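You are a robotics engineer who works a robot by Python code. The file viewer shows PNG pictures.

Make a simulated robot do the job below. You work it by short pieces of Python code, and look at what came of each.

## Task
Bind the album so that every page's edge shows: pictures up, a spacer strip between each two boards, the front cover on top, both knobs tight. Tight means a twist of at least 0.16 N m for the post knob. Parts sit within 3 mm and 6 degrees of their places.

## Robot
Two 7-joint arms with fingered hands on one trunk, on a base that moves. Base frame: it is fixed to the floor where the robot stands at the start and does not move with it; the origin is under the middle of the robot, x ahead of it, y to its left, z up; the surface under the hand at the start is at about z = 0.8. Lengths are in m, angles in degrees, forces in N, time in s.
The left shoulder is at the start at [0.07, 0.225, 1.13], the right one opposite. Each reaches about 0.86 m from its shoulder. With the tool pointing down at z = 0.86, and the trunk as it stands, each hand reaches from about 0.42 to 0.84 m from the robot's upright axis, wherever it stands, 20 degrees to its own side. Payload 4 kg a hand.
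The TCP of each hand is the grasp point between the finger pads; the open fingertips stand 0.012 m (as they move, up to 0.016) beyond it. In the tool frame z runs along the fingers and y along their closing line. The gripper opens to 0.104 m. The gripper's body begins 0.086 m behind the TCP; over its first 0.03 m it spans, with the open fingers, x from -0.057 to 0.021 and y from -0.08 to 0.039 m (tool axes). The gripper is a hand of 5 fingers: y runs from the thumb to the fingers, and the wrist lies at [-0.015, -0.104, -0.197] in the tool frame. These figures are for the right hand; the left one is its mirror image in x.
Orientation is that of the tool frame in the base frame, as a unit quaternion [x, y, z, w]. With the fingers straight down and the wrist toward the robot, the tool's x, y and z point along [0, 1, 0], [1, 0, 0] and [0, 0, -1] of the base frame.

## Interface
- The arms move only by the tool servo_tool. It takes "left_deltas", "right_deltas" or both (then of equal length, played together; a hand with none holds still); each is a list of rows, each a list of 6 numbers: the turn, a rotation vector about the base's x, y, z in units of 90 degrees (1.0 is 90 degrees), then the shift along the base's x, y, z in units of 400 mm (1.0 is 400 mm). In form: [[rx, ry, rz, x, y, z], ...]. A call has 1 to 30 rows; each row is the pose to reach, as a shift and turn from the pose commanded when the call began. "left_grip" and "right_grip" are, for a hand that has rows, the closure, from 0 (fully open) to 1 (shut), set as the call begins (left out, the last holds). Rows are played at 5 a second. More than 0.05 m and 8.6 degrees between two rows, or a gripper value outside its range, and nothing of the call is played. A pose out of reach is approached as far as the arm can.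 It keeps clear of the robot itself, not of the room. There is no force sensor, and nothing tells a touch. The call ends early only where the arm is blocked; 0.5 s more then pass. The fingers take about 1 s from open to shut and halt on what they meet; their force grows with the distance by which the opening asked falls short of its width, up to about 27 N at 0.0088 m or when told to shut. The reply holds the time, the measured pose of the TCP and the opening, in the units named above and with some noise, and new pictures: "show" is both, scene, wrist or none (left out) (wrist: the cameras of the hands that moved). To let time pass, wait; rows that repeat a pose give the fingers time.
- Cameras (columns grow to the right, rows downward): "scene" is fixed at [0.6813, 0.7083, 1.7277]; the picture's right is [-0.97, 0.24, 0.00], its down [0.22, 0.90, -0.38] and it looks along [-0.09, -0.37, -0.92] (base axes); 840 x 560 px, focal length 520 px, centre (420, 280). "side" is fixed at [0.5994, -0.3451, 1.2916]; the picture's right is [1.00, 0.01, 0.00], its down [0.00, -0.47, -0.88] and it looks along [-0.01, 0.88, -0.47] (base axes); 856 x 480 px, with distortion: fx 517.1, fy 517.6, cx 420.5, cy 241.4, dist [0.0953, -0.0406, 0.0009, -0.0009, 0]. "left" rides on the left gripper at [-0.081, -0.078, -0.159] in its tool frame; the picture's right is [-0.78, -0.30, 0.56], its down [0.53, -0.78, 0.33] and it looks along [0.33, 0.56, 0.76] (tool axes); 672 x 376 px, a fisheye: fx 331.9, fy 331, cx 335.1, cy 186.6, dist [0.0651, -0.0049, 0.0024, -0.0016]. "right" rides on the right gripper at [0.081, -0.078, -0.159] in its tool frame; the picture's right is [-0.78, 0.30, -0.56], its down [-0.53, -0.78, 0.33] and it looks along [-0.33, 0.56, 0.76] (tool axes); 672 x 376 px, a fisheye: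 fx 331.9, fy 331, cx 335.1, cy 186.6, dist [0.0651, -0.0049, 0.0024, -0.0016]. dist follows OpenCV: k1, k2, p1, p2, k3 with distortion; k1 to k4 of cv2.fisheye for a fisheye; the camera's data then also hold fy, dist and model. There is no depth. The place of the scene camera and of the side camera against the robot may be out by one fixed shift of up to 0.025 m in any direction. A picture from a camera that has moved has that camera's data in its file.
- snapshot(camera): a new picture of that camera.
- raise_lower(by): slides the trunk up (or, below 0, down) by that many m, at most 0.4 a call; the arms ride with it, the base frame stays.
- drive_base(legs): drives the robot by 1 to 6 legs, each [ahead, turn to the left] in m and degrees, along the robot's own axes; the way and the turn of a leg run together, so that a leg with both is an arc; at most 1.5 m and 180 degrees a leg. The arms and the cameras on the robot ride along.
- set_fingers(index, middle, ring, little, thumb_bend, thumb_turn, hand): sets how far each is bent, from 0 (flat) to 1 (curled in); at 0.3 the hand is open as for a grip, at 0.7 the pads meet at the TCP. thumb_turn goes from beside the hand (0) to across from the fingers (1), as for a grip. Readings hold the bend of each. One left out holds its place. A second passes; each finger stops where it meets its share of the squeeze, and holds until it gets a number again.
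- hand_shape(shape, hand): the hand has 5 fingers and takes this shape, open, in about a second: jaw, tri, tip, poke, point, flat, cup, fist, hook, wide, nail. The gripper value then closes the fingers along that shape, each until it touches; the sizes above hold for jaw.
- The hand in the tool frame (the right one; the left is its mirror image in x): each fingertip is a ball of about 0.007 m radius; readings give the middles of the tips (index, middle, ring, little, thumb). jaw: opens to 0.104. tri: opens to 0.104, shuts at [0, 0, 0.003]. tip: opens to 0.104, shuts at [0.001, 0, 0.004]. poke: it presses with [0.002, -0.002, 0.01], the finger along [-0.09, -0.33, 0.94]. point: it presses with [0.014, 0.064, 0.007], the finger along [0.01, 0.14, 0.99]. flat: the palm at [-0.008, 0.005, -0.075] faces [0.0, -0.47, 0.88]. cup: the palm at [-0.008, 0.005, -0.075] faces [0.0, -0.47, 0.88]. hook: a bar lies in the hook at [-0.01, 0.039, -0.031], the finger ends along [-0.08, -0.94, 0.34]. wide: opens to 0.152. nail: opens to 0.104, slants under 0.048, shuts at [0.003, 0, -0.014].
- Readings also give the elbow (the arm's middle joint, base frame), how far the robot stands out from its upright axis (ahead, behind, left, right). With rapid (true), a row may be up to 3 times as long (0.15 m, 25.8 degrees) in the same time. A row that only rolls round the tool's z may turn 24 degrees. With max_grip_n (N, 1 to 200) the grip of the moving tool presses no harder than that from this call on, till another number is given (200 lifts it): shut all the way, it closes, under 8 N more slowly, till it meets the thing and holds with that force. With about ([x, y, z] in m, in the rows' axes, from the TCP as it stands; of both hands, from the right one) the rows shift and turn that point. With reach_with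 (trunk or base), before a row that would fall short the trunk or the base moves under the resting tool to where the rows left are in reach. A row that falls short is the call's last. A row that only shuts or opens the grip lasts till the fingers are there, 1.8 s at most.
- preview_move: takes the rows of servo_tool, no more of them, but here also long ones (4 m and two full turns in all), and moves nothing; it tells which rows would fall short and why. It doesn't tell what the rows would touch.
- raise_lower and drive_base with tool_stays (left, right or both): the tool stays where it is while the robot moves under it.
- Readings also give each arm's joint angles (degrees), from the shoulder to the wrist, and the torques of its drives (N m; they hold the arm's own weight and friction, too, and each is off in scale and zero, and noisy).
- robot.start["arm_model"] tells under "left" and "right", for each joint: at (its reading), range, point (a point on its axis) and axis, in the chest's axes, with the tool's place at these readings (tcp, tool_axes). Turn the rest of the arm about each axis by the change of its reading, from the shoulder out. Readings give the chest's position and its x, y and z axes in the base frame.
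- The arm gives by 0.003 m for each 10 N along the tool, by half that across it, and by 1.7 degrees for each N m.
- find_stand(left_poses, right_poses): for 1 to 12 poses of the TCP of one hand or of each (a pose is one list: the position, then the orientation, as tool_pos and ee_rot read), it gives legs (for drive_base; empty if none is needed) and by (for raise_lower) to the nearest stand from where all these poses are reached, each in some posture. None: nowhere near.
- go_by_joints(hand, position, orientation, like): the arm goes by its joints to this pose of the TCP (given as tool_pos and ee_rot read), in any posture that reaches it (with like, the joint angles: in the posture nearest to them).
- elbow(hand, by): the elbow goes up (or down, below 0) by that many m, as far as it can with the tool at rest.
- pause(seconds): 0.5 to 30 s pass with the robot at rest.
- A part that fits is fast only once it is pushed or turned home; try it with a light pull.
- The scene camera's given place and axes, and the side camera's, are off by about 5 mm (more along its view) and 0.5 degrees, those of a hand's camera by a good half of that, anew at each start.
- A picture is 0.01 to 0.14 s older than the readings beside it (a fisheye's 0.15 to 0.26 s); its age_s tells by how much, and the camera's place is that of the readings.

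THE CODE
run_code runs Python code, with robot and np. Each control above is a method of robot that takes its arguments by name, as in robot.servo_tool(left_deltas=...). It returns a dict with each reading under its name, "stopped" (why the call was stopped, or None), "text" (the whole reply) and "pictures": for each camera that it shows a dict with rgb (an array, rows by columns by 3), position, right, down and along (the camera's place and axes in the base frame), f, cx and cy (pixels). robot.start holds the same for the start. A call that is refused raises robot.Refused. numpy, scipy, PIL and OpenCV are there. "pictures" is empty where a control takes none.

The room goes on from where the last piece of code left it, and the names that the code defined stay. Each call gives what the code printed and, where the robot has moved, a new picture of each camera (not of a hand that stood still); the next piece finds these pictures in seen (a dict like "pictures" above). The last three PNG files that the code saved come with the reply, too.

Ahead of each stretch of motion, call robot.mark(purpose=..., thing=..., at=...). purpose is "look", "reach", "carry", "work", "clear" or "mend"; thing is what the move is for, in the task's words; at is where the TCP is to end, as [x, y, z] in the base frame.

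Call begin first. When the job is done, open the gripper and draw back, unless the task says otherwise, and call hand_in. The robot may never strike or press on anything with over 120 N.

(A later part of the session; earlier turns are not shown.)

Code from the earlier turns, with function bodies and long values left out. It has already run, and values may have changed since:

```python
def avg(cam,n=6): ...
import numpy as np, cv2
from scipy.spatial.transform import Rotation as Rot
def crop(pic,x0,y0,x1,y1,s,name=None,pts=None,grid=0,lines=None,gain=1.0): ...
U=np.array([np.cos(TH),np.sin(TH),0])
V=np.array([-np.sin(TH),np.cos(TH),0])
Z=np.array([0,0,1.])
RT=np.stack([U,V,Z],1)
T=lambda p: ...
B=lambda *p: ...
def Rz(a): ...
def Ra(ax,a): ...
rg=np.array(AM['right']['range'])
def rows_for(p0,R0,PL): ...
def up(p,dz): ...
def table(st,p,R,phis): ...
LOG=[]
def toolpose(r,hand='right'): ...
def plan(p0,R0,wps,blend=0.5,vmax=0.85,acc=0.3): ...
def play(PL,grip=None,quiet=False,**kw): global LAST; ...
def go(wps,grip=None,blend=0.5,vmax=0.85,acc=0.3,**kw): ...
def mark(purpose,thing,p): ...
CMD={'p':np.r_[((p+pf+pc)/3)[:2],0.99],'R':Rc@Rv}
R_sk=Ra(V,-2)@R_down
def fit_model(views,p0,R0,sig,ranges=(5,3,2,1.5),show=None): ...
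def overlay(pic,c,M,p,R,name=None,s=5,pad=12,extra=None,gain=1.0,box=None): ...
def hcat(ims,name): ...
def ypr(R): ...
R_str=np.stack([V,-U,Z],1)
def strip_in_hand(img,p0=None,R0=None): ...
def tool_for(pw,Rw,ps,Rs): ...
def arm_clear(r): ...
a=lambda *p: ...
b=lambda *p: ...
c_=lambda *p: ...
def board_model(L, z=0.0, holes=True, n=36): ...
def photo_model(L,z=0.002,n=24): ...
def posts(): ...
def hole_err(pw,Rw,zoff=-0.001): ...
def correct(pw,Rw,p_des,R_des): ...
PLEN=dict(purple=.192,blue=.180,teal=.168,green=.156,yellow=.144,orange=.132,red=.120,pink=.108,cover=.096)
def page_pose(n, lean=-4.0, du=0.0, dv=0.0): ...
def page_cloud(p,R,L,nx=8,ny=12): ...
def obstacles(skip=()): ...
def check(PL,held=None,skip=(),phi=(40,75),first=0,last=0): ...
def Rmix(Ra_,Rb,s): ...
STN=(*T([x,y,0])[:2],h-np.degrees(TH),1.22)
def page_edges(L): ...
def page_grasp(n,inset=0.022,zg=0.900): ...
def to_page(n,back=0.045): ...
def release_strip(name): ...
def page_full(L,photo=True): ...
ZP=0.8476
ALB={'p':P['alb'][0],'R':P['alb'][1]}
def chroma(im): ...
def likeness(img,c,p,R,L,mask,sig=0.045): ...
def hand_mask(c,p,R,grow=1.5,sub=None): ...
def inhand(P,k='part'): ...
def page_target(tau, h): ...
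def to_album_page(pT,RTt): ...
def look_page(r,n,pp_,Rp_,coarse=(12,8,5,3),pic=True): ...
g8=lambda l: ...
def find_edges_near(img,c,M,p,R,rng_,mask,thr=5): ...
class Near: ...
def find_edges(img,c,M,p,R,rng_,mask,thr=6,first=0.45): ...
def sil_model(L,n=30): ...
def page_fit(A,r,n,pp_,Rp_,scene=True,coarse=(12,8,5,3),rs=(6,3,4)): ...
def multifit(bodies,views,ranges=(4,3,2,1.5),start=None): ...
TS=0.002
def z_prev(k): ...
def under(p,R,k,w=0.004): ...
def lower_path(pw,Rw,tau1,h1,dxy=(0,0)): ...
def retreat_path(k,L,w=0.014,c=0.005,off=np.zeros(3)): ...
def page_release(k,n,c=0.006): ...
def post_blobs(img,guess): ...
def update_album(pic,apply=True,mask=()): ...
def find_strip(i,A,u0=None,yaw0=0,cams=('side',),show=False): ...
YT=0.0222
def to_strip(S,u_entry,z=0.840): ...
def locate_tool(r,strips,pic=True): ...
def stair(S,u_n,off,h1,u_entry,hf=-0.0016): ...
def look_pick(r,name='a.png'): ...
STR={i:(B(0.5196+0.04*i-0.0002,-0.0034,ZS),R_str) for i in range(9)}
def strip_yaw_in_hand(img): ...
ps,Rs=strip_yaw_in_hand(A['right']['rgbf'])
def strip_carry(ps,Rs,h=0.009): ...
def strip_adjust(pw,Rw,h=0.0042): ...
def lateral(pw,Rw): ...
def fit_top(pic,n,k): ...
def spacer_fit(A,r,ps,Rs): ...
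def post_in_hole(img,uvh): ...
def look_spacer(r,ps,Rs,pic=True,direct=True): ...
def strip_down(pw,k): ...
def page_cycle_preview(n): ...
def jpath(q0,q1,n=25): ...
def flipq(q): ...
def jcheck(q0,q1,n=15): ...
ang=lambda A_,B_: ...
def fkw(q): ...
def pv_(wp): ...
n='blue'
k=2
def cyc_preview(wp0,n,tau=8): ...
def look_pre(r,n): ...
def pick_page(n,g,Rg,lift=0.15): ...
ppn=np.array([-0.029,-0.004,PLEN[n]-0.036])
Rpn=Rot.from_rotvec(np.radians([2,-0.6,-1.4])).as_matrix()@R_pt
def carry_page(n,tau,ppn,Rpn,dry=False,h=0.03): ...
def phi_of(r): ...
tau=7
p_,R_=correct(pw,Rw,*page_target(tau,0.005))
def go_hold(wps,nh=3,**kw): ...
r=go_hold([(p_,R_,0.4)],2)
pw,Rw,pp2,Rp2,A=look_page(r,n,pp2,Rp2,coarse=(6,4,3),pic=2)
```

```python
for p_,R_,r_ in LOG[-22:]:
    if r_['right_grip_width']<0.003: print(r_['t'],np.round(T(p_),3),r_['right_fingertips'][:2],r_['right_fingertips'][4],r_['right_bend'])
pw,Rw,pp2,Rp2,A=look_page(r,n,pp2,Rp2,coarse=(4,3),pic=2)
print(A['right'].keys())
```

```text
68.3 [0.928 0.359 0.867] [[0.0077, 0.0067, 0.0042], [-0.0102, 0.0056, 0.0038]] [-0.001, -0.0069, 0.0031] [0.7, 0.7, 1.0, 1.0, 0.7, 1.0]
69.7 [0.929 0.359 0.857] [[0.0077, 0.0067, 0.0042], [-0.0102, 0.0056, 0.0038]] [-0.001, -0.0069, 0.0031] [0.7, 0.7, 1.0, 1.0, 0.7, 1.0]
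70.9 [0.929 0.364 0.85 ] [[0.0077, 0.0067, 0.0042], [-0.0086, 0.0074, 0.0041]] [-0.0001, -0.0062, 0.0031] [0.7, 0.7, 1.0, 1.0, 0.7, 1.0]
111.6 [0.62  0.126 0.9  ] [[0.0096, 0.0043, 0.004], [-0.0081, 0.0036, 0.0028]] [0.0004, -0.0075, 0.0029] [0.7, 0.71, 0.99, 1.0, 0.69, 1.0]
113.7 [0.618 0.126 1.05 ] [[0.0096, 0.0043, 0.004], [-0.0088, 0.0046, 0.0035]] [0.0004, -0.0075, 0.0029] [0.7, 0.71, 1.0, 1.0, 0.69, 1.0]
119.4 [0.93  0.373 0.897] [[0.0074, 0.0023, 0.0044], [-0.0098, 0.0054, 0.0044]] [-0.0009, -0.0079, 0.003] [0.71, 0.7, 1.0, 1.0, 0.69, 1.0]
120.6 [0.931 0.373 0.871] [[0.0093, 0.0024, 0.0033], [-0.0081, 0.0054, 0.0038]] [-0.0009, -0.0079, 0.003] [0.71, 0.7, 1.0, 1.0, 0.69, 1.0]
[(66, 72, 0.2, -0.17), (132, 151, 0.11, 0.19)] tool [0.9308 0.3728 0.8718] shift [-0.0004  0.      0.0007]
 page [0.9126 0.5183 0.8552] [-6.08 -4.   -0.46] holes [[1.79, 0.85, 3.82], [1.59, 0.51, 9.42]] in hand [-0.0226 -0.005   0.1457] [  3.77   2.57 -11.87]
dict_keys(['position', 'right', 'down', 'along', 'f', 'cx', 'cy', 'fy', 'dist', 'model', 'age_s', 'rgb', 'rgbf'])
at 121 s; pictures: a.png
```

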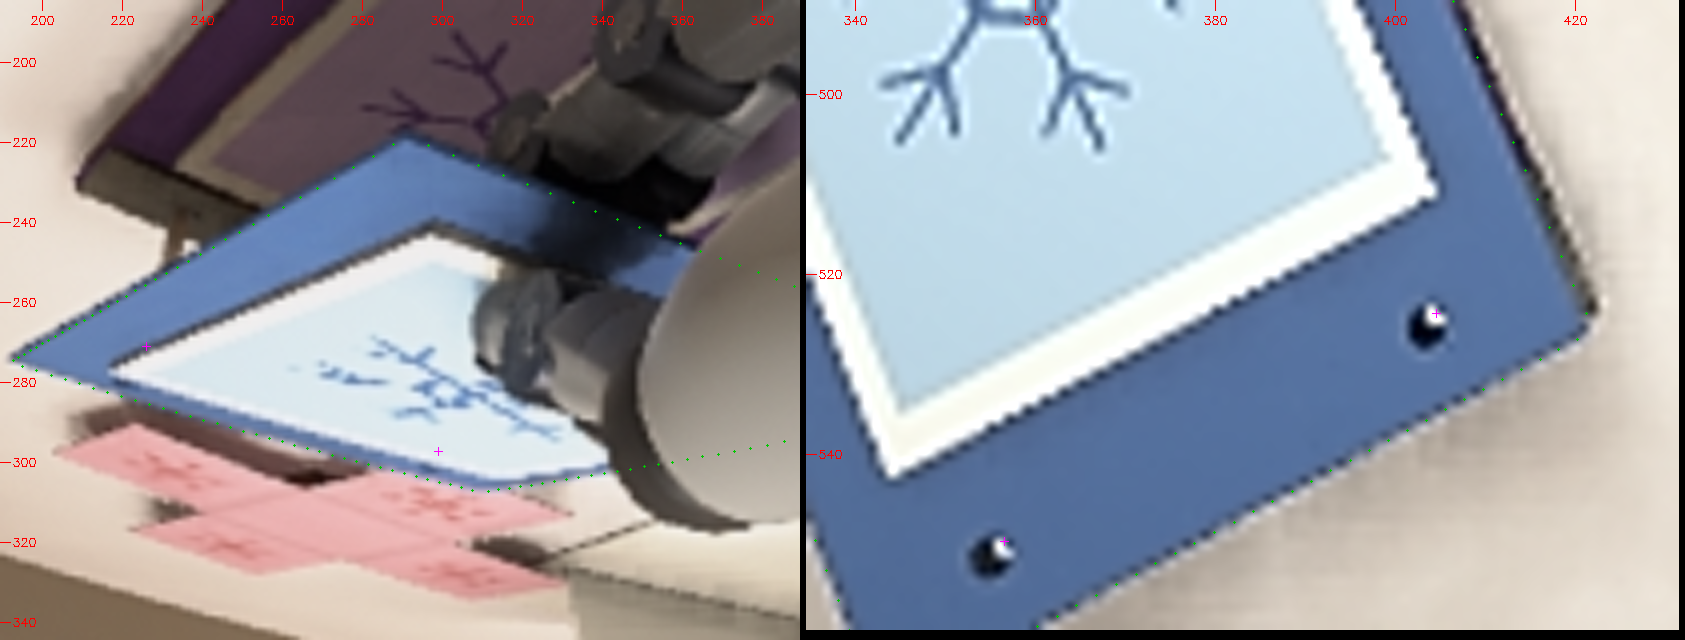

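```python
def page_shift(pw,Rw,hlow,roll=0.0,tau=None):
    # keep the tilt (take out the share 'roll' of the roll), take out yaw and offset; lowest hole hlow over its post
    e=hole_err(pw,Rw)/1000; yaw=np.degrees(np.arctan2(e[1,1]-e[0,1],0.08)); rl=np.degrees(np.arcsin((e[1,2]-e[0,2])/0.08))
    R=Ra(ALB['R'][:,1],rl*roll)@Rz(-yaw)@Rw
    if tau is not None:
        t0=np.degrees(np.arcsin(-R[2,1])); R=Ra(ALB['R'][:,0],-(tau-t0))@R
    c=np.r_[ALB['p'][:2],ZP+hlow+0.04*abs(R[2,0])]
    return correct(pw,Rw,c+R@np.array([0,0,0.001]),R)
p_,R_=page_shift(pw,Rw,0.0025); print(T(p_-CMD['p'])*1000); check([(p_,R_)],phi=(45,55))
r=go_hold([(p_,R_,0.1)],3)
print(r['right_fingertips'])
pw,Rw,pp2,Rp2,A=look_page(r,n,pp2,Rp2,coarse=(4,3),pic=2)
```

```text
[-1.1089 -0.4967 -1.3192]
1 rows, joint margin 33 {'hand-wall': (0.014, 0), 'hand-table': (0.023, 0)}
t 121.5 stop None tcp [0.9284 0.374  0.8691] err mm [-1.1  1.4 -0.5] deg [0.2 0.1 0.1] w 0.0 q [ 39.  47. -15.  40.  90. -84.  99.] elbow [0.622 0.165 1.055] chest z 1.2208
[[0.0094, 0.0017, 0.003], [-0.006, 0.006, 0.004], [-0.0254, -0.0036, -0.0658], [-0.037, -0.0061, -0.0702], [-0.0009, -0.0079, 0.003]]
[(66, 70, 0.17, -0.23), (146, 153, 0.08, 0.28)] tool [0.9296 0.3723 0.8692] shift [ 0.0007 -0.0008 -0.0005]
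 page [0.9105 0.5174 0.8497] [-6.91 -5.66  0.28] holes [[-0.12, -0.74, -2.84], [-0.51, 0.12, 5.01]] in hand [-0.0219 -0.0024  0.146 ] [  2.96   2.56 -13.49]
at 122 s; pictures: scene, side, a.png
```

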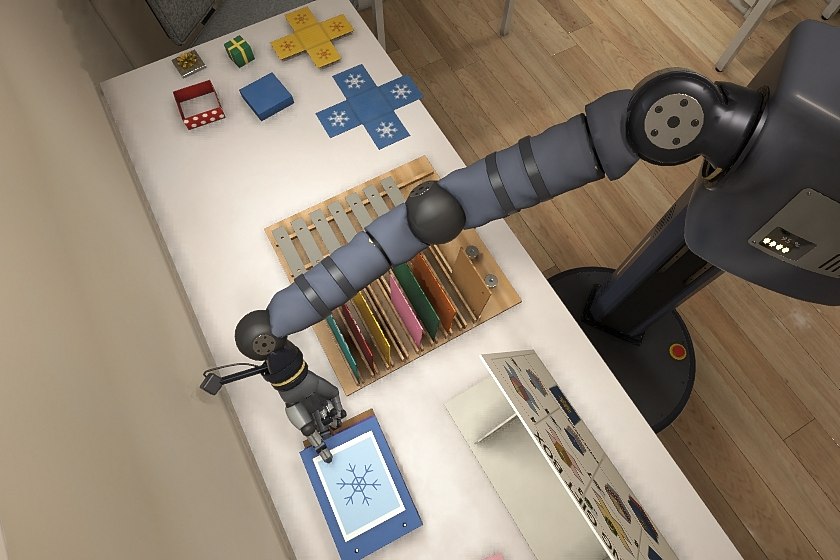

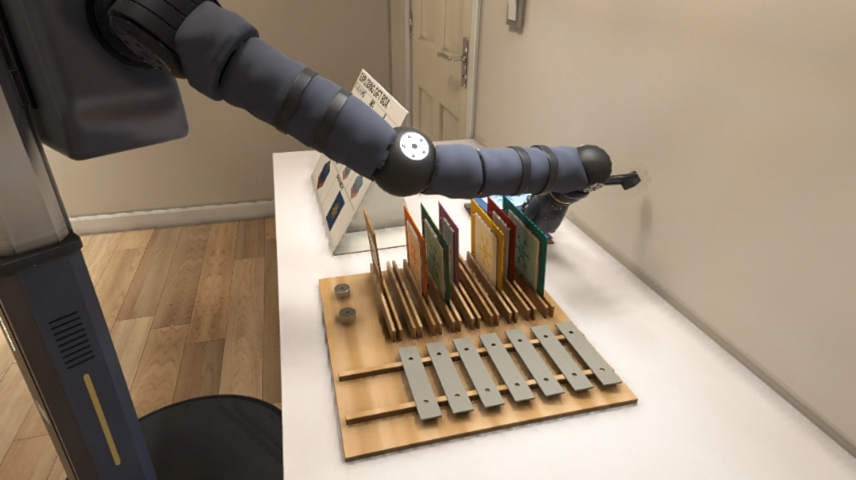

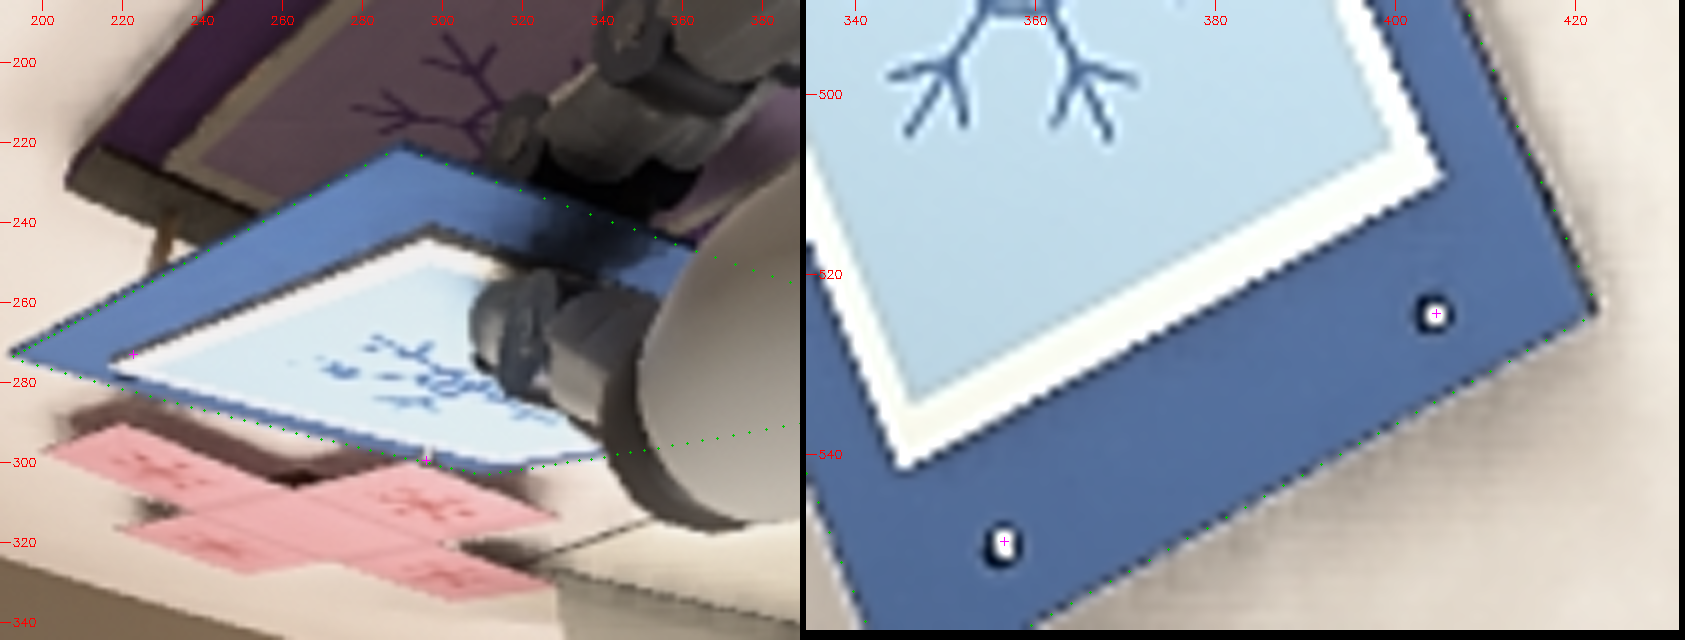

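```python
r=go([(CMD['p']-0.011*Z+0.0003*U,CMD['R'],0.08)])
print(r['right_fingertips'])
pw,Rw,pp2,Rp2,A=look_page(r,n,pp2,Rp2,coarse=(6,4,3),pic=2)
```

```text
t 122.7 stop None tcp [0.9304 0.3745 0.8578] err mm [ 0.6  1.9 -0.8] deg [ 0.3 -0.1  0.2] w 0.0 q [ 40.  46. -15.  37.  89. -84.  97.] elbow [0.623 0.173 1.054] chest z 1.2208
[[0.0076, 0.0036, 0.0048], [-0.0113, 0.0064, 0.0038], [-0.0254, -0.0036, -0.0658], [-0.037, -0.0061, -0.0702], [-0.0009, -0.0079, 0.003]]
[(60, 71, 0.31, -0.29), (153, 154, 0.15, -0.06)] tool [0.9302 0.3736 0.8611] shift [ 0.0003 -0.0002  0.0028]
 page [0.9083 0.5186 0.8439] [-7.23 -0.29  0.48] holes [[-2.71, 0.4, -4.89], [-2.71, 1.09, -4.53]] in hand [-0.0244 -0.0036  0.1456] [ 2.5   2.1  -8.24]
at 123 s; pictures: scene, right, side, a.png
```

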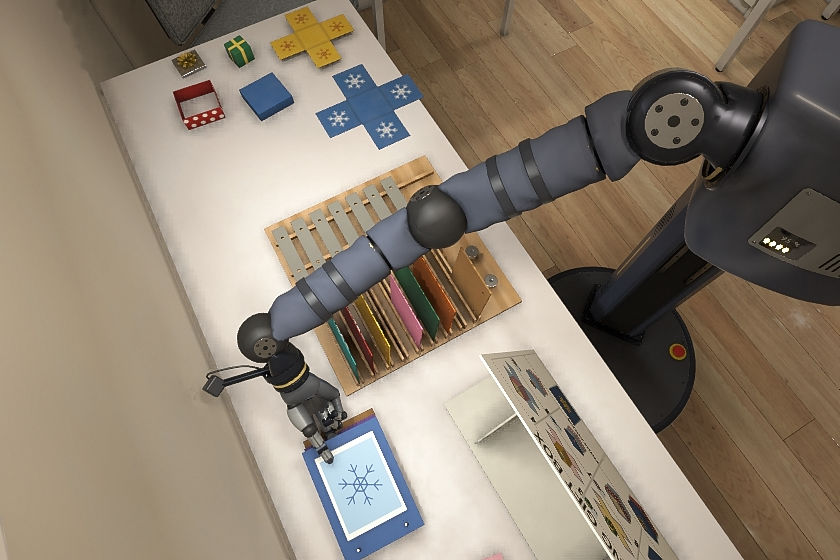

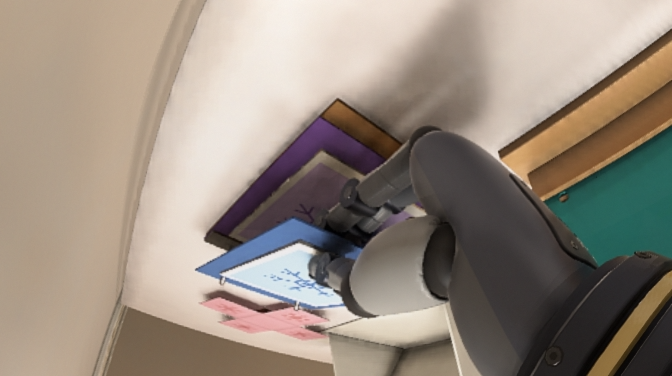

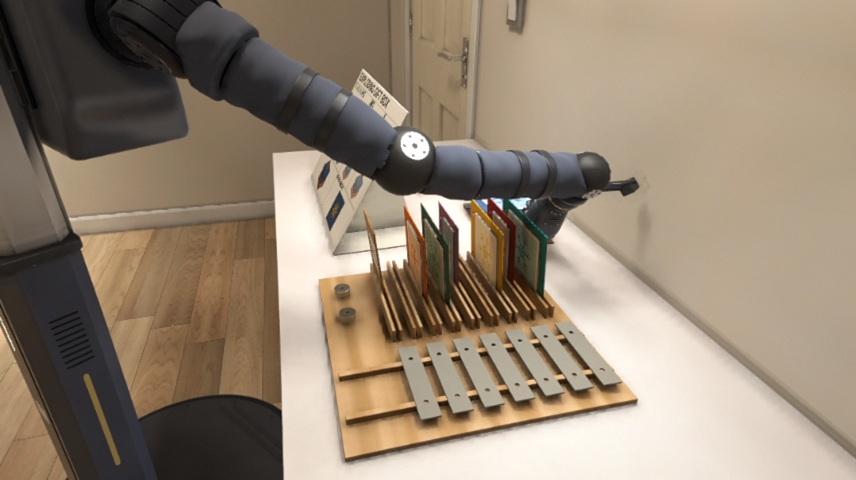

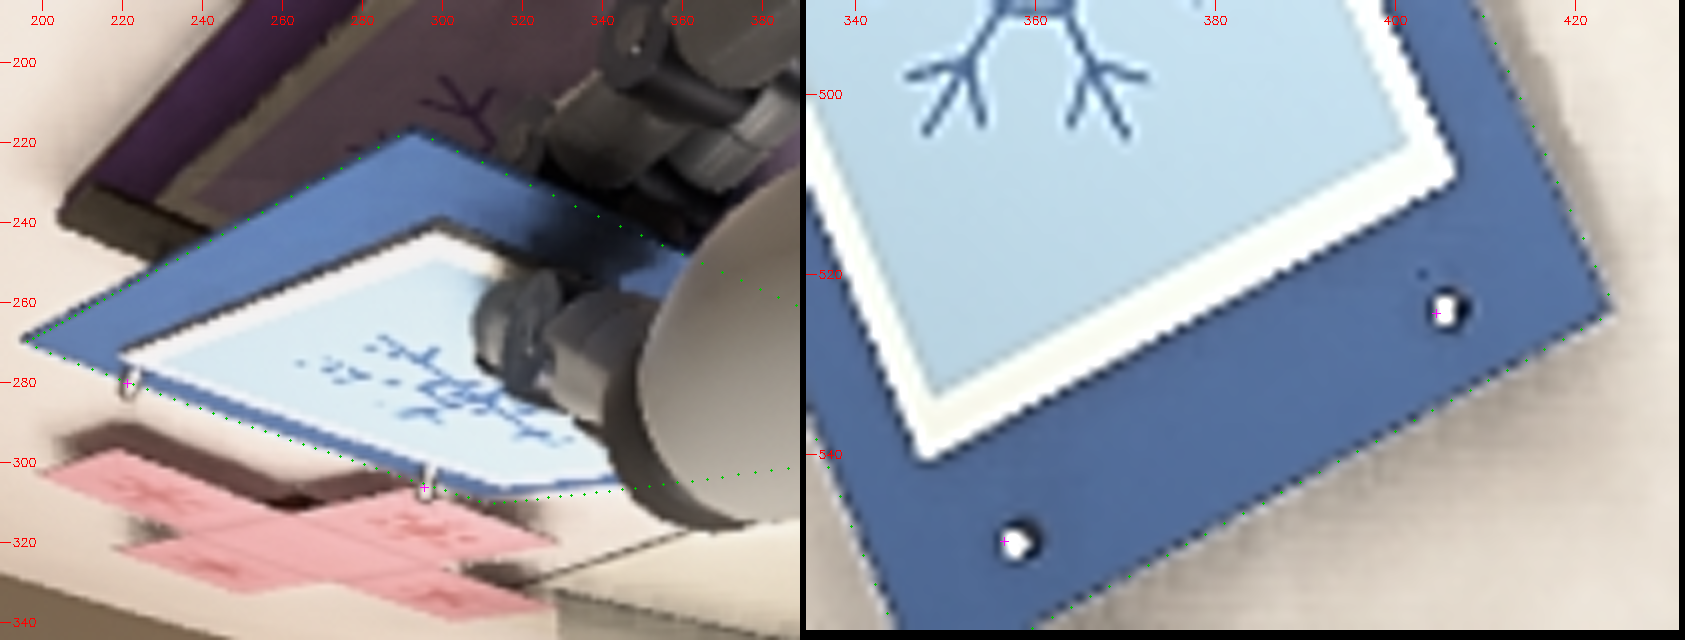

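```python
pw2=pw-0.0025*Z
wp=lower_path(pw2,Rw,13.5,z_prev(k)+TS+0.006-ZP,dxy=(0.0009,-0.0003))
for w in wp: print(np.round(T(w[0]),4),np.round(under(w[0],w[1],k)*1000,1))
check([w[:2] for w in wp],phi=(50,55))
r=go(wp,blend=0.05)
print(r['right_fingertips'])
pw,Rw,pp2,Rp2,A=look_page(r,n,pp2,Rp2,coarse=(8,6,4,3),pic=2)
import dis
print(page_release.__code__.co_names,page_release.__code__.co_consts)
```

```text
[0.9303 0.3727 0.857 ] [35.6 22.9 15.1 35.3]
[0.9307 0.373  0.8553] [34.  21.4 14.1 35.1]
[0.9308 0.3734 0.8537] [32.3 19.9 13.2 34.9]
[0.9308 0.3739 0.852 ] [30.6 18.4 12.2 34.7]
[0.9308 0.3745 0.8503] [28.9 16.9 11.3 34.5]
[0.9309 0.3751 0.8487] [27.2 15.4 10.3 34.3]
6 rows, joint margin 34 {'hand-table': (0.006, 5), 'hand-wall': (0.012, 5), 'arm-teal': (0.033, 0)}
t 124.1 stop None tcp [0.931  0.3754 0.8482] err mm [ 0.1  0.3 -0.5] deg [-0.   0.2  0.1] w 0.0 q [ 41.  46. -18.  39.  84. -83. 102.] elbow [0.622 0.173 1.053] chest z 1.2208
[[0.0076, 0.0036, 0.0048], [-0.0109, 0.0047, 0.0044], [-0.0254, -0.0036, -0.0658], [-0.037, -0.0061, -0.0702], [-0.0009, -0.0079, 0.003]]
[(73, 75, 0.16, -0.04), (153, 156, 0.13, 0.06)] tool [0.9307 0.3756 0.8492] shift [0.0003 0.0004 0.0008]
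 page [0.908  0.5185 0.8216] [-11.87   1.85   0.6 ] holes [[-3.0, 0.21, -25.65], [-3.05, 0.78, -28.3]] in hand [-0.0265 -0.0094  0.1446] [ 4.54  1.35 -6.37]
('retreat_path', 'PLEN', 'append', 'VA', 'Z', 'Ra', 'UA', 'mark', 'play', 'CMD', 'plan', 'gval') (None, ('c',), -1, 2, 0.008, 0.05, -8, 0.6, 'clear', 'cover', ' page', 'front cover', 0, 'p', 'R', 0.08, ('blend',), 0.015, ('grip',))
at 124 s; pictures: scene, right, side, a.png
```

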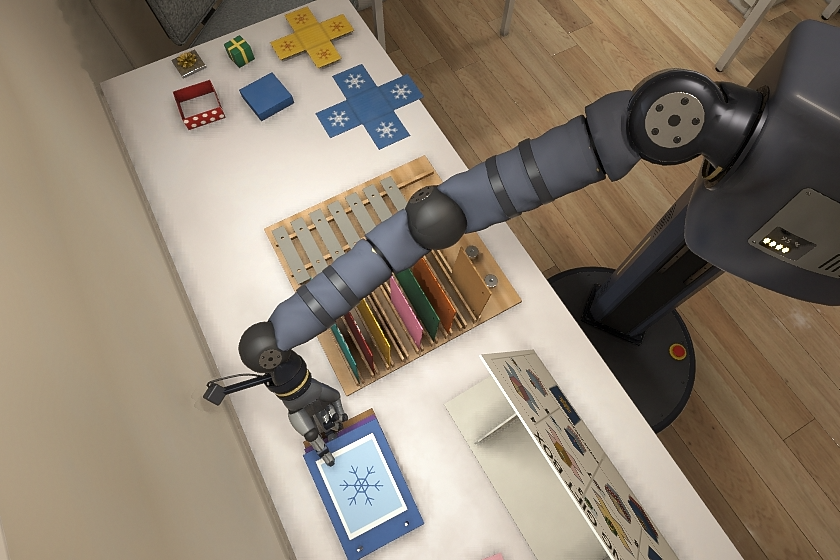

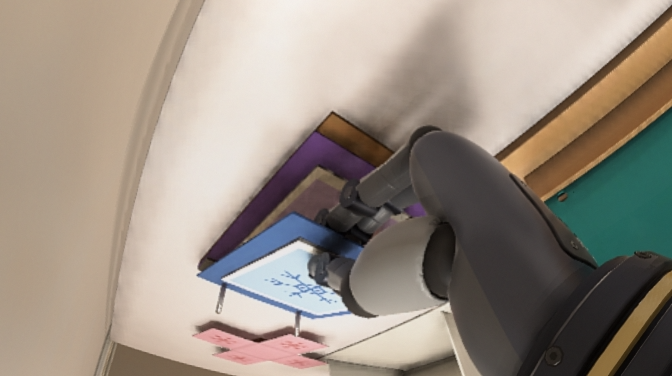

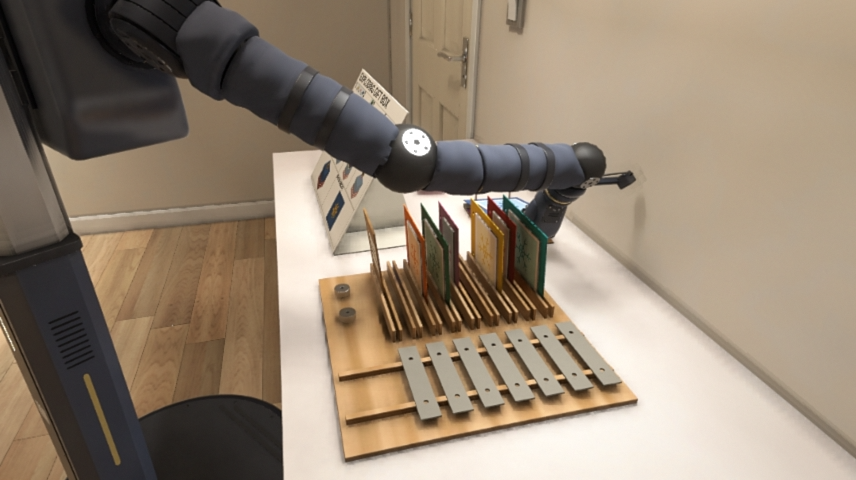

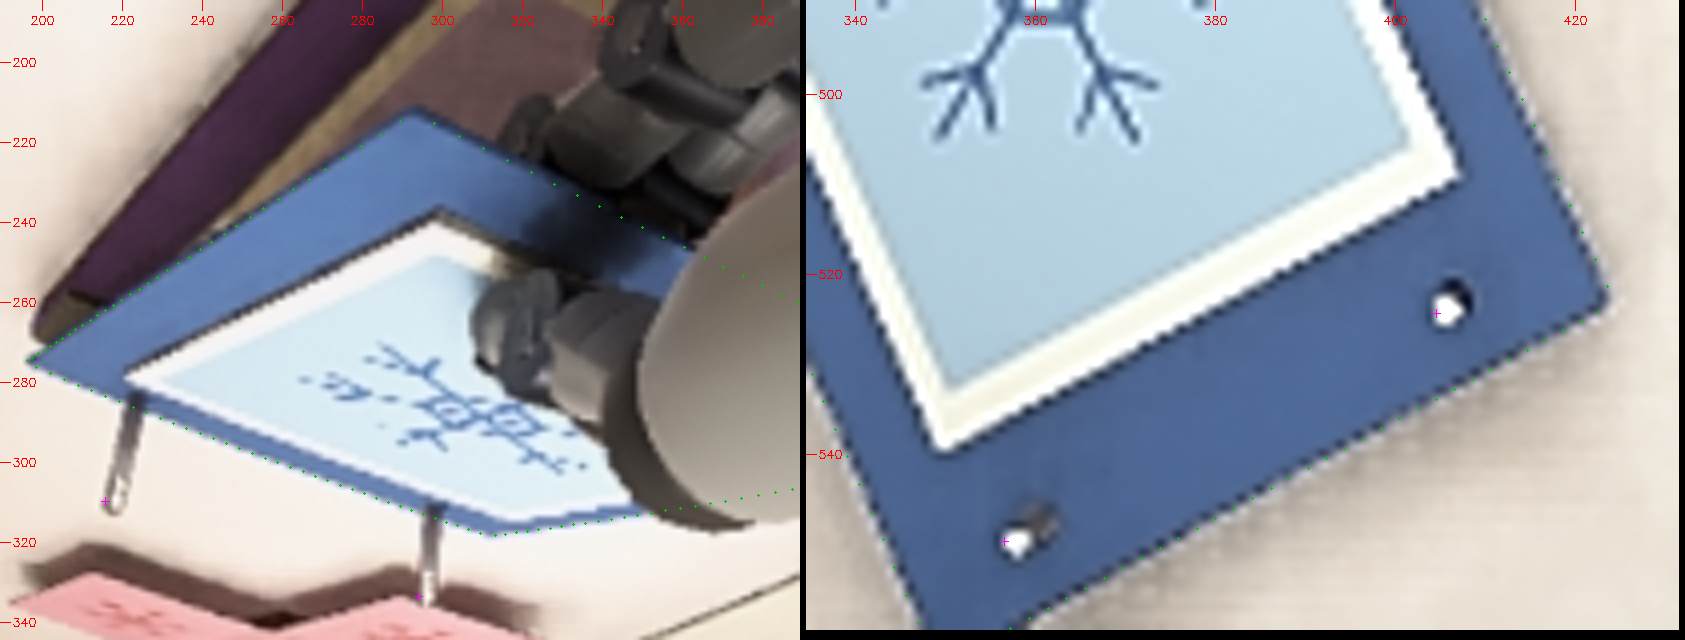

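```python
wp=retreat_path(k,PLEN[n],c=0.006); check([w[:2] for w in wp],phi=(50,60))
r=page_release(k,n)
S_=avg('scene',6); update_album(S_); 
hcat([crop(S_,290,390,440,560,4),crop(avg('side',4),440,160,600,260,5)],'a.png')
```

```text
6 rows, joint margin 29 {'hand-table': (-0.001, 5), 'hand-wall': (0.01, 3)}
t 127.5 stop None tcp [0.9291 0.3353 0.8824] err mm [0.7 1.6 0.7] deg [ 0.  -0.2 -0.2] w 0.0145 q [ 49.  51. -32.  52.  65. -96. 122.] elbow [0.642 0.163 1.093] chest z 1.2208
blobs [0.9091 0.5183 0.8476] -3.0 gap 0.0803 | with edge [0.909  0.5181 0.8028] -2.94 [(42, 42, 0.12, 0.2)]
at 128 s; pictures: scene, right, side, a.png
```

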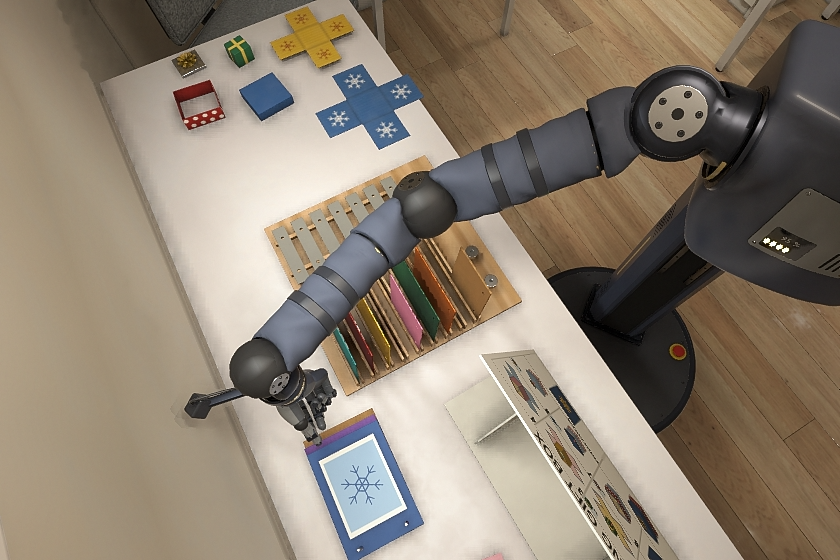

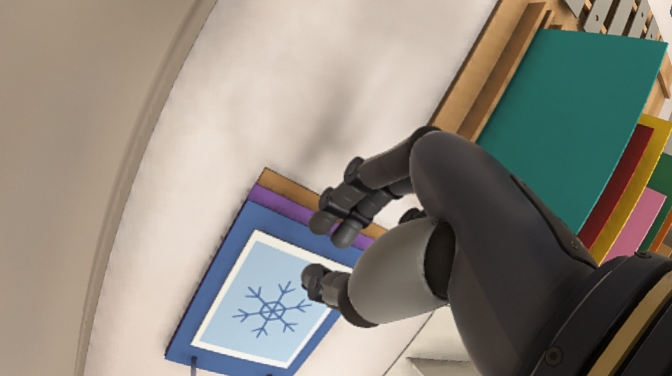

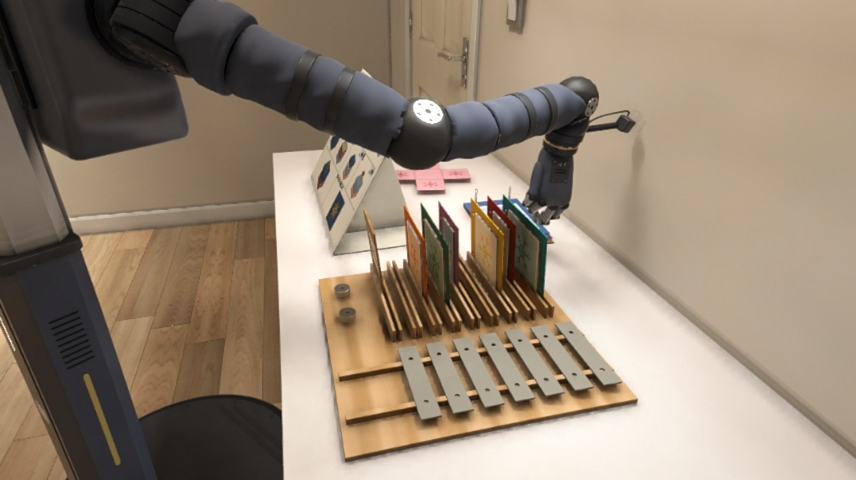

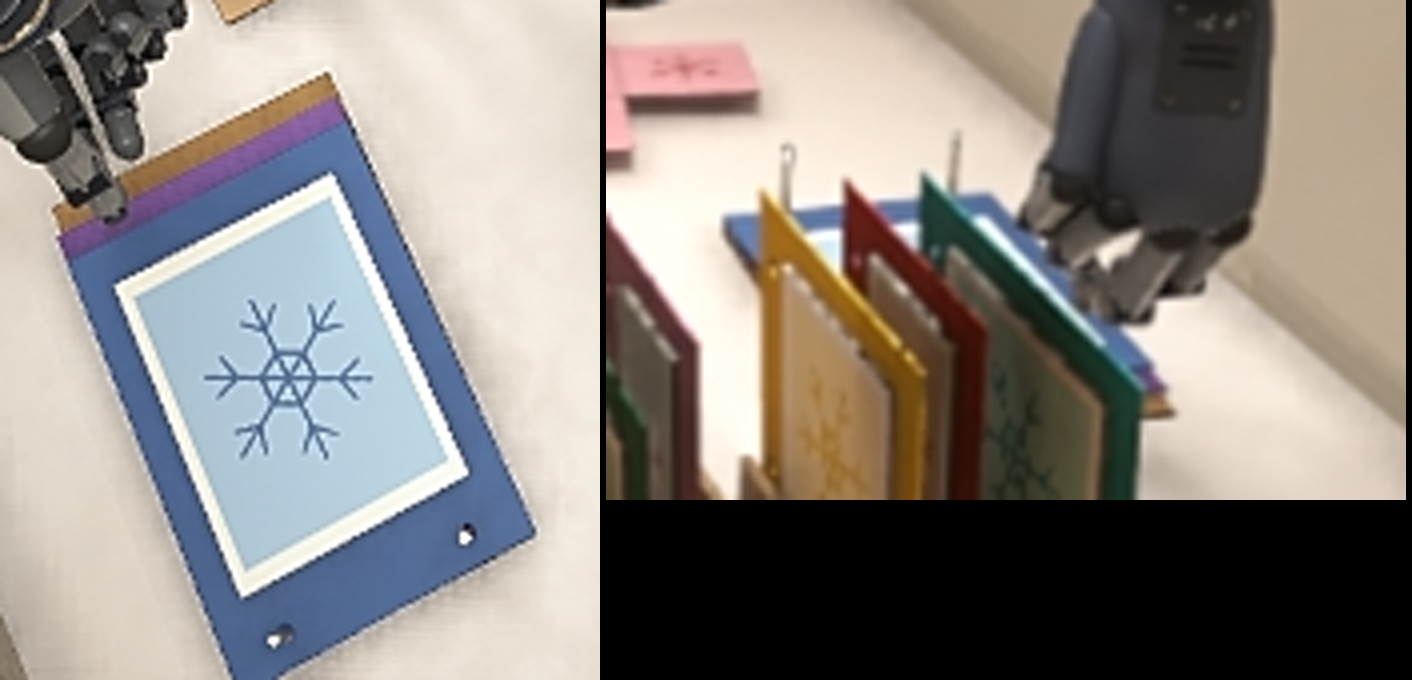

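```python
ALB['p']=ALB['p']+0.00015*V
TOP=fit_top(S_,n,k)
Asd={'side':avg('side',6)}
for i in range(2,5):
    o=find_strip(i,Asd); print(i,type(o))
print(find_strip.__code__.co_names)
print([np.round(T(STR[i][0]),4) for i in range(2,9)])
S=STR[2]; wp=to_strip(S,T(S[0])[0]+0.013+0.0055)
rr=robot.preview_move(right_deltas=[[float(x) for x in row] for row in rows_for(CMD['p'],CMD['R'],[w[:2] for w in wp])]); print(rr['text']); print(rr.keys())
print(T(R_sk.T).T if False else RT.T@R_sk)
```

```text
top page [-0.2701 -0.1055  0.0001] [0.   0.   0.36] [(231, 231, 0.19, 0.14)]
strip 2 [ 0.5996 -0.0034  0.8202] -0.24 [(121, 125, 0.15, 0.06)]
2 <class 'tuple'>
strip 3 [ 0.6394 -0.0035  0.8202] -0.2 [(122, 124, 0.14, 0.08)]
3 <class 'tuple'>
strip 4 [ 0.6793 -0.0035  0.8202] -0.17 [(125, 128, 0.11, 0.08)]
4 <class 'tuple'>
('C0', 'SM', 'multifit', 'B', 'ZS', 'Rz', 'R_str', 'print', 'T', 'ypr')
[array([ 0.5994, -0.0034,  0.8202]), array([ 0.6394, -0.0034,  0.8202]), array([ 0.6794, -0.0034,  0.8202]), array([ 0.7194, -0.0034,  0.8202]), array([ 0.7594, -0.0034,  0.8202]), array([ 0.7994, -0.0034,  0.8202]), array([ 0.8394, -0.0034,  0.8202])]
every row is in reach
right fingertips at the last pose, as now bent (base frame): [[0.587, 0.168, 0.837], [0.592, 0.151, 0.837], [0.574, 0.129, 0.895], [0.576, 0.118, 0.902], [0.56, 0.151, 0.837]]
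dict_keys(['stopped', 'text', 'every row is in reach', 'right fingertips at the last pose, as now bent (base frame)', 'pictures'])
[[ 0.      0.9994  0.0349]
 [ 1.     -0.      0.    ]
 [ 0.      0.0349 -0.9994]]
at 128 s; pictures: scene, side
```

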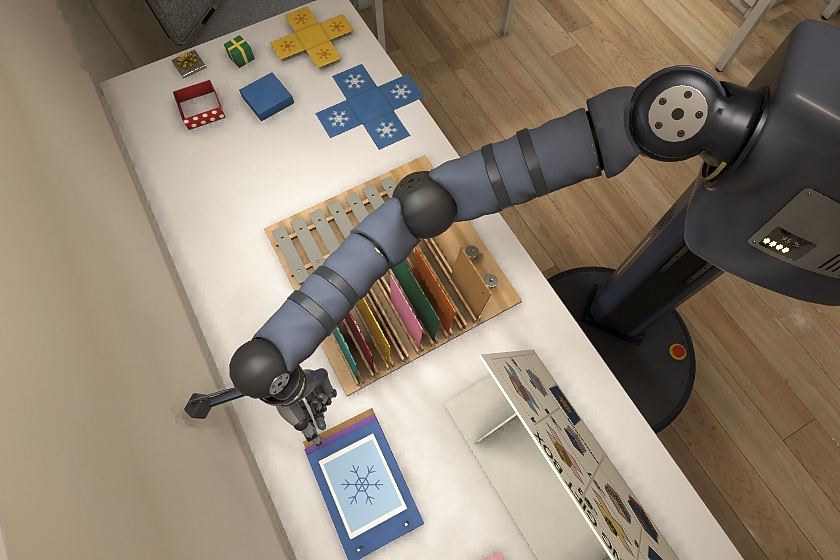

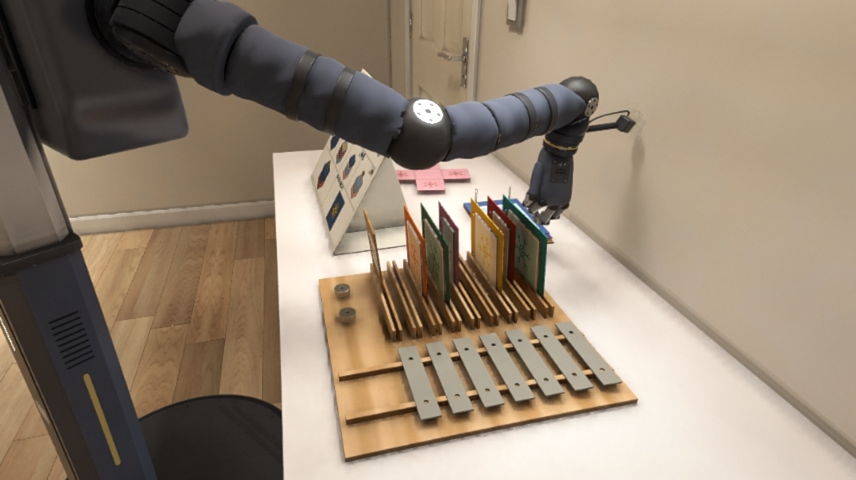

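```python
def to_strip2(S,u_entry,z=0.840):
    p0_,R0_=CMD['p'].copy(),CMD['R'].copy(); yaw=ypr(S[1]@R_str.T)[2]; Rk=Rz(yaw+0.8)@R_sk; v=T(S[0])[1]; g=B(u_entry-YT,v,z); u=T(g)[0]; v0=T(p0_)[1]
    return [(B(0.93,0.20,0.905),Rmix(R0_,Rk,0.25)),(B(0.915,0.05,0.905),Rmix(R0_,Rk,0.6)),(B(u+min(0.05,0.6*(0.9-u)),-0.005,0.885),Rk),(g+0.02*Z,Rk),(g,Rk,0.45)]
def qtrace(PL,phi=55,step=2):
    for p,R in PL[::step]+[PL[-1]]:
        t=table(STN,p,R,np.array([phi],float)); print(np.round(T(p),3),np.round(t[0][0]),np.round(t[2][0],2))
def full_cycle(wp,n_next,ps=None,Rs=None):
    save=dict(CMD); wp=[w[:2] for w in wp]
    try:
        CMD['p'],CMD['R']=wp[-1]; w=strip_carry(PS0,RS0); wp+=[x[:2] for x in w]; CMD['p'],CMD['R']=up(wp[-1][0],0.03),wp[-1][1]
        w=to_page(n_next)[1:]; wp=cyc_preview(wp+[x[:2] for x in w],n_next)
    finally: CMD.update(save)
    return wp
print(ps,Rs); PS0,RS0=ps.copy(),Rs.copy()
S=STR[2]=find_strip(2,Asd)[:2] if False else STR[2]
ue=T(S[0])[0]+0.013+0.0055
for f in (to_strip,to_strip2):
    wp=f(S,ue); PL=plan(CMD['p'],CMD['R'],wp,blend=0.7); check(PL,phi=(45,60),first=1); qtrace(PL); w=full_cycle(wp,'teal'); print(len(w),pv_(w))
```

```text
[-0.0003 -0.0012  0.0009] [[ 1.      0.0009 -0.0016]
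 [ 0.001  -0.9992  0.0389]
 [-0.0016 -0.0389 -0.9992]]
21 rows, joint margin 10 {'hand-strips': (0.007, 20), 'hand-wall': (0.013, 1), 'hand-table': (0.027, 20), 'hand-teal': (0.03, 7)}
[0.928 0.33  0.888] [ 48.  50. -28.  54.  63. -98. 121.] [0.64 0.16 1.09]
[0.922 0.301 0.933] [  47.   55.  -25.   62.   61. -103.  115.] [0.64 0.14 1.1 ]
[0.898 0.253 0.97 ] [  37.   61.  -13.   75.   58. -107.  104.] [0.61 0.1  1.1 ]
[0.863 0.2   0.98 ] [  16.   64.    9.   88.   55. -108.   90.] [0.57 0.05 1.09]
[0.826 0.147 0.99 ] [  -9.   64.   34.   99.   53. -106.   75.] [0.53 0.02 1.08]
[0.788 0.096 0.994] [ -29.   58.   55.  108.   52. -101.   59.] [ 0.47 -0.01  1.07]
[0.74  0.059 0.973] [-41.  46.  67. 116.  52. -92.  41.] [ 0.39 -0.02  1.05]
[0.688 0.025 0.944] [-47.  31.  73. 121.  54. -81.  19.] [ 0.31 -0.    1.03]
[ 0.638 -0.002  0.907] [-48.  17.  76. 121.  60. -72.  -6.] [0.24 0.04 1.01]
[ 0.609 -0.005  0.864] [-47.   9.  73. 119.  60. -67. -17.] [0.21 0.07 0.99]
[ 0.596 -0.003  0.84 ] [-46.   6.  72. 118.  59. -64. -21.] [0.2  0.09 0.99]
[ 0.596 -0.003  0.84 ] [-46.   6.  72. 118.  59. -64. -21.] [0.2  0.09 0.99]
20 right hand would fall short: row 8, 9, 10, 11, 13, 14, 15, 16 (row 8: joint 7 at its end (1 is at the shoulder); short by 0.055 m and 69.0 degrees; an
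20 rows, joint margin 19 {'hand-strips': (0.007, 19), 'hand-wall': (0.01, 1), 'hand-table': (0.027, 19)}
[0.928 0.328 0.883] [ 48.  50. -28.  54.  62. -97. 120.] [0.64 0.16 1.09]
[0.929 0.279 0.891] [ 44.  54. -23.  57.  58. -98. 109.] [0.63 0.14 1.09]
[0.929 0.21  0.902] [ 36.  58. -14.  60.  53. -97.  91.] [0.61 0.11 1.09]
[0.925 0.15  0.905] [ 25.  61.  -2.  64.  49. -93.  75.] [0.59 0.08 1.09]
[0.919 0.093 0.905] [ 12.  63.  12.  67.  46. -87.  58.] [0.57 0.05 1.08]
[0.888 0.048 0.903] [ -8.  60.  32.  76.  46. -81.  43.] [0.52 0.02 1.06]
[0.809 0.028 0.897] [-31.  48.  53.  96.  46. -78.  32.] [ 0.43 -0.    1.03]
[0.727 0.012 0.891] [-42.  33.  64. 110.  50. -73.  14.] [0.33 0.01 1.02]
[ 0.646 -0.002  0.879] [-46.  17.  71. 118.  57. -68.  -8.] [0.24 0.04 1.  ]
[ 0.6   -0.003  0.846] [-46.   7.  72. 118.  59. -65. -20.] [0.2  0.08 0.99]
[ 0.596 -0.003  0.84 ] [-46.   6.  72. 118.  59. -64. -21.] [0.2  0.09 0.99]
21 right hand would fall short: row 9, 10, 11, 12, 14, 15, 16 (row 9: joint 7 at its end (1 is at the shoulder); short by 0.055 m and 69.0 degrees; anoth
at 128 s; pictures: scene, side
```

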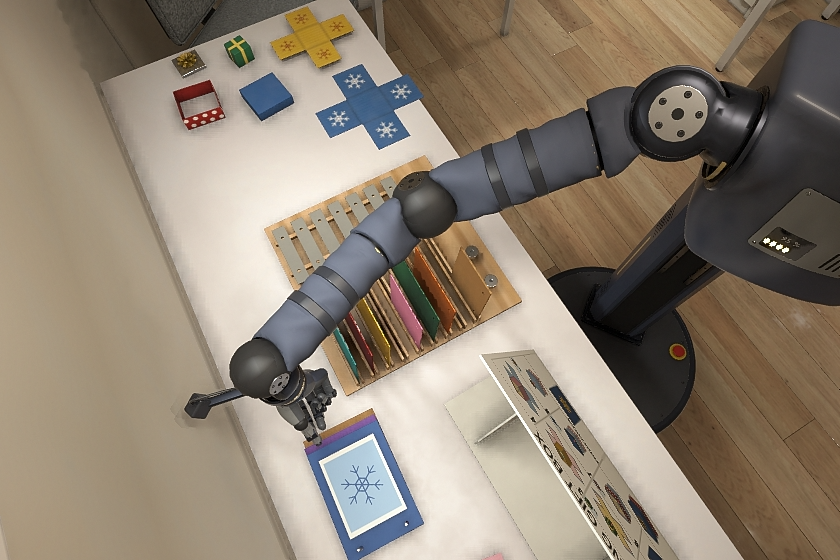

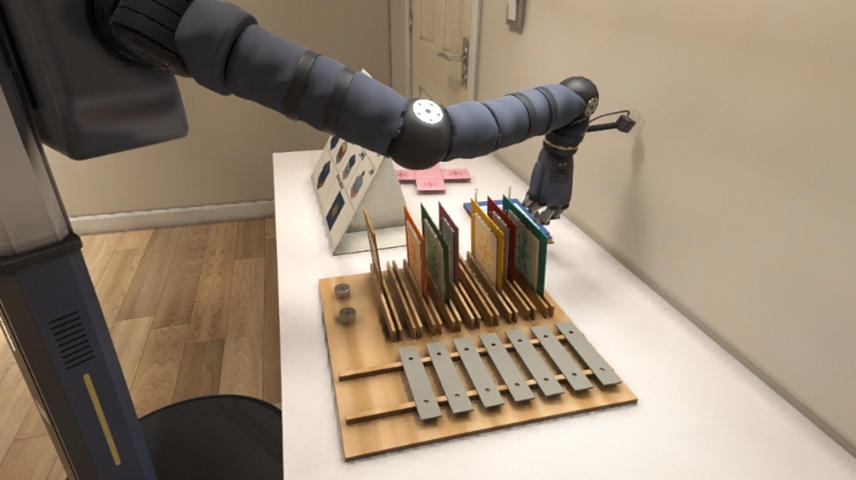

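```python
print(rg.tolist())
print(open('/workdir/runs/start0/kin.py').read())
rr=robot.preview_move(right_deltas=[[float(x) for x in row] for row in rows_for(CMD['p'],CMD['R'],w)]); print(rr['text'])
```

```text
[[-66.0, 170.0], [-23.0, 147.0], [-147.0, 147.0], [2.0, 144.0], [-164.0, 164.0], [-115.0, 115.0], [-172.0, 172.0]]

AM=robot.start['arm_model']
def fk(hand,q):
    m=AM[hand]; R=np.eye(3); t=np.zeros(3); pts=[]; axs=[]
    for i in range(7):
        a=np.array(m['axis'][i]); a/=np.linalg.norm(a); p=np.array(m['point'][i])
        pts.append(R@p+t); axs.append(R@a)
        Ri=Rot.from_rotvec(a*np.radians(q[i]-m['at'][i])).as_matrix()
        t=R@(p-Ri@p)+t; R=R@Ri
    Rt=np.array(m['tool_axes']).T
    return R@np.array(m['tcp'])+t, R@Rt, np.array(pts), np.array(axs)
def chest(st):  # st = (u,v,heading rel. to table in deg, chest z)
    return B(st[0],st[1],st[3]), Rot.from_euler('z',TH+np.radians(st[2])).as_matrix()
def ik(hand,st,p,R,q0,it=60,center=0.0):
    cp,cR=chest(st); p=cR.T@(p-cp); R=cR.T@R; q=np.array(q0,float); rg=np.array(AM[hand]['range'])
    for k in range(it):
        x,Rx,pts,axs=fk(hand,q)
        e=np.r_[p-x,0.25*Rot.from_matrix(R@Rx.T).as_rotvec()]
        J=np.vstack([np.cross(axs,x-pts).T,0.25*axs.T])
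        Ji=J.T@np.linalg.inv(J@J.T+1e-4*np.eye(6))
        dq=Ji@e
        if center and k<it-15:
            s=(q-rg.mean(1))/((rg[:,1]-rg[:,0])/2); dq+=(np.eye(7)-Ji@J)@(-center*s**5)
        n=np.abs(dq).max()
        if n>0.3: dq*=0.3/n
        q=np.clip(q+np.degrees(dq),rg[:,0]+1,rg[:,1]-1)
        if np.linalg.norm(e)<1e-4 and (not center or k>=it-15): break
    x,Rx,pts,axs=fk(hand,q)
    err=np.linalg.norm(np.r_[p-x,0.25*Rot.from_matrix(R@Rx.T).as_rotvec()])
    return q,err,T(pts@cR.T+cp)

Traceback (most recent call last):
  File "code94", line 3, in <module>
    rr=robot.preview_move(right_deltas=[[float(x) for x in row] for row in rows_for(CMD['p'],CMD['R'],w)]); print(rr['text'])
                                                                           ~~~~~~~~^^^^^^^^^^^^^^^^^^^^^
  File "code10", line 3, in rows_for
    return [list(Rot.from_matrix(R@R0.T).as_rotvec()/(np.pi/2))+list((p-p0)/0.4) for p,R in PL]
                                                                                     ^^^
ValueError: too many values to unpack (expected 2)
at 128 s; pictures: none, as the robot has not moved
```

```python
def rows_unw(p0,R0,PL):
    out=[]; pv=np.zeros(3)
    for w in PL:
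        rv=Rot.from_matrix(w[1]@R0.T).as_rotvec(); a=np.linalg.norm(rv)
        if a>1e-6:
            alt=rv*(a-2*np.pi)/a
            if np.linalg.norm(alt-pv)<np.linalg.norm(rv-pv): rv=alt
        pv=rv; out.append([float(x) for x in np.r_[rv/(np.pi/2),(w[0]-p0)/0.4]])
    return out
def pv2(wp,nch=400):
    try: return robot.preview_move(right_deltas=rows_unw(CMD['p'],CMD['R'],wp))['text'].split('\n')[0][:nch]
    except robot.Refused as e: return 'refused '+str(e)
for f in (to_strip,to_strip2):
    wc=full_cycle(f(S,ue),'teal'); print(np.round([np.linalg.norm(x[:3])*90 for x in rows_unw(CMD['p'],CMD['R'],wc)])); print(pv2(wc))
```

```text
[ 16.  67. 108. 108. 108. 120. 154. 187. 187. 187. 179. 143. 116. 111. 111. 111.  68.  38.  37.  30.]
right hand would fall short: row 19, 20 (row 19: joint 1, 5 at its end (1 is at the shoulder); short by 0.091 m and 4.0 degrees; another posture of the arm reaches the last pose; with reach_with the robot looks for a place from which the rows are in reach)
[ 27.  65. 108. 108. 108. 108. 120. 154. 187. 187. 187. 179. 143. 116. 111. 111. 111.  68.  38.  37.  30.]
every row is in reach
at 128 s; pictures: scene, side
```

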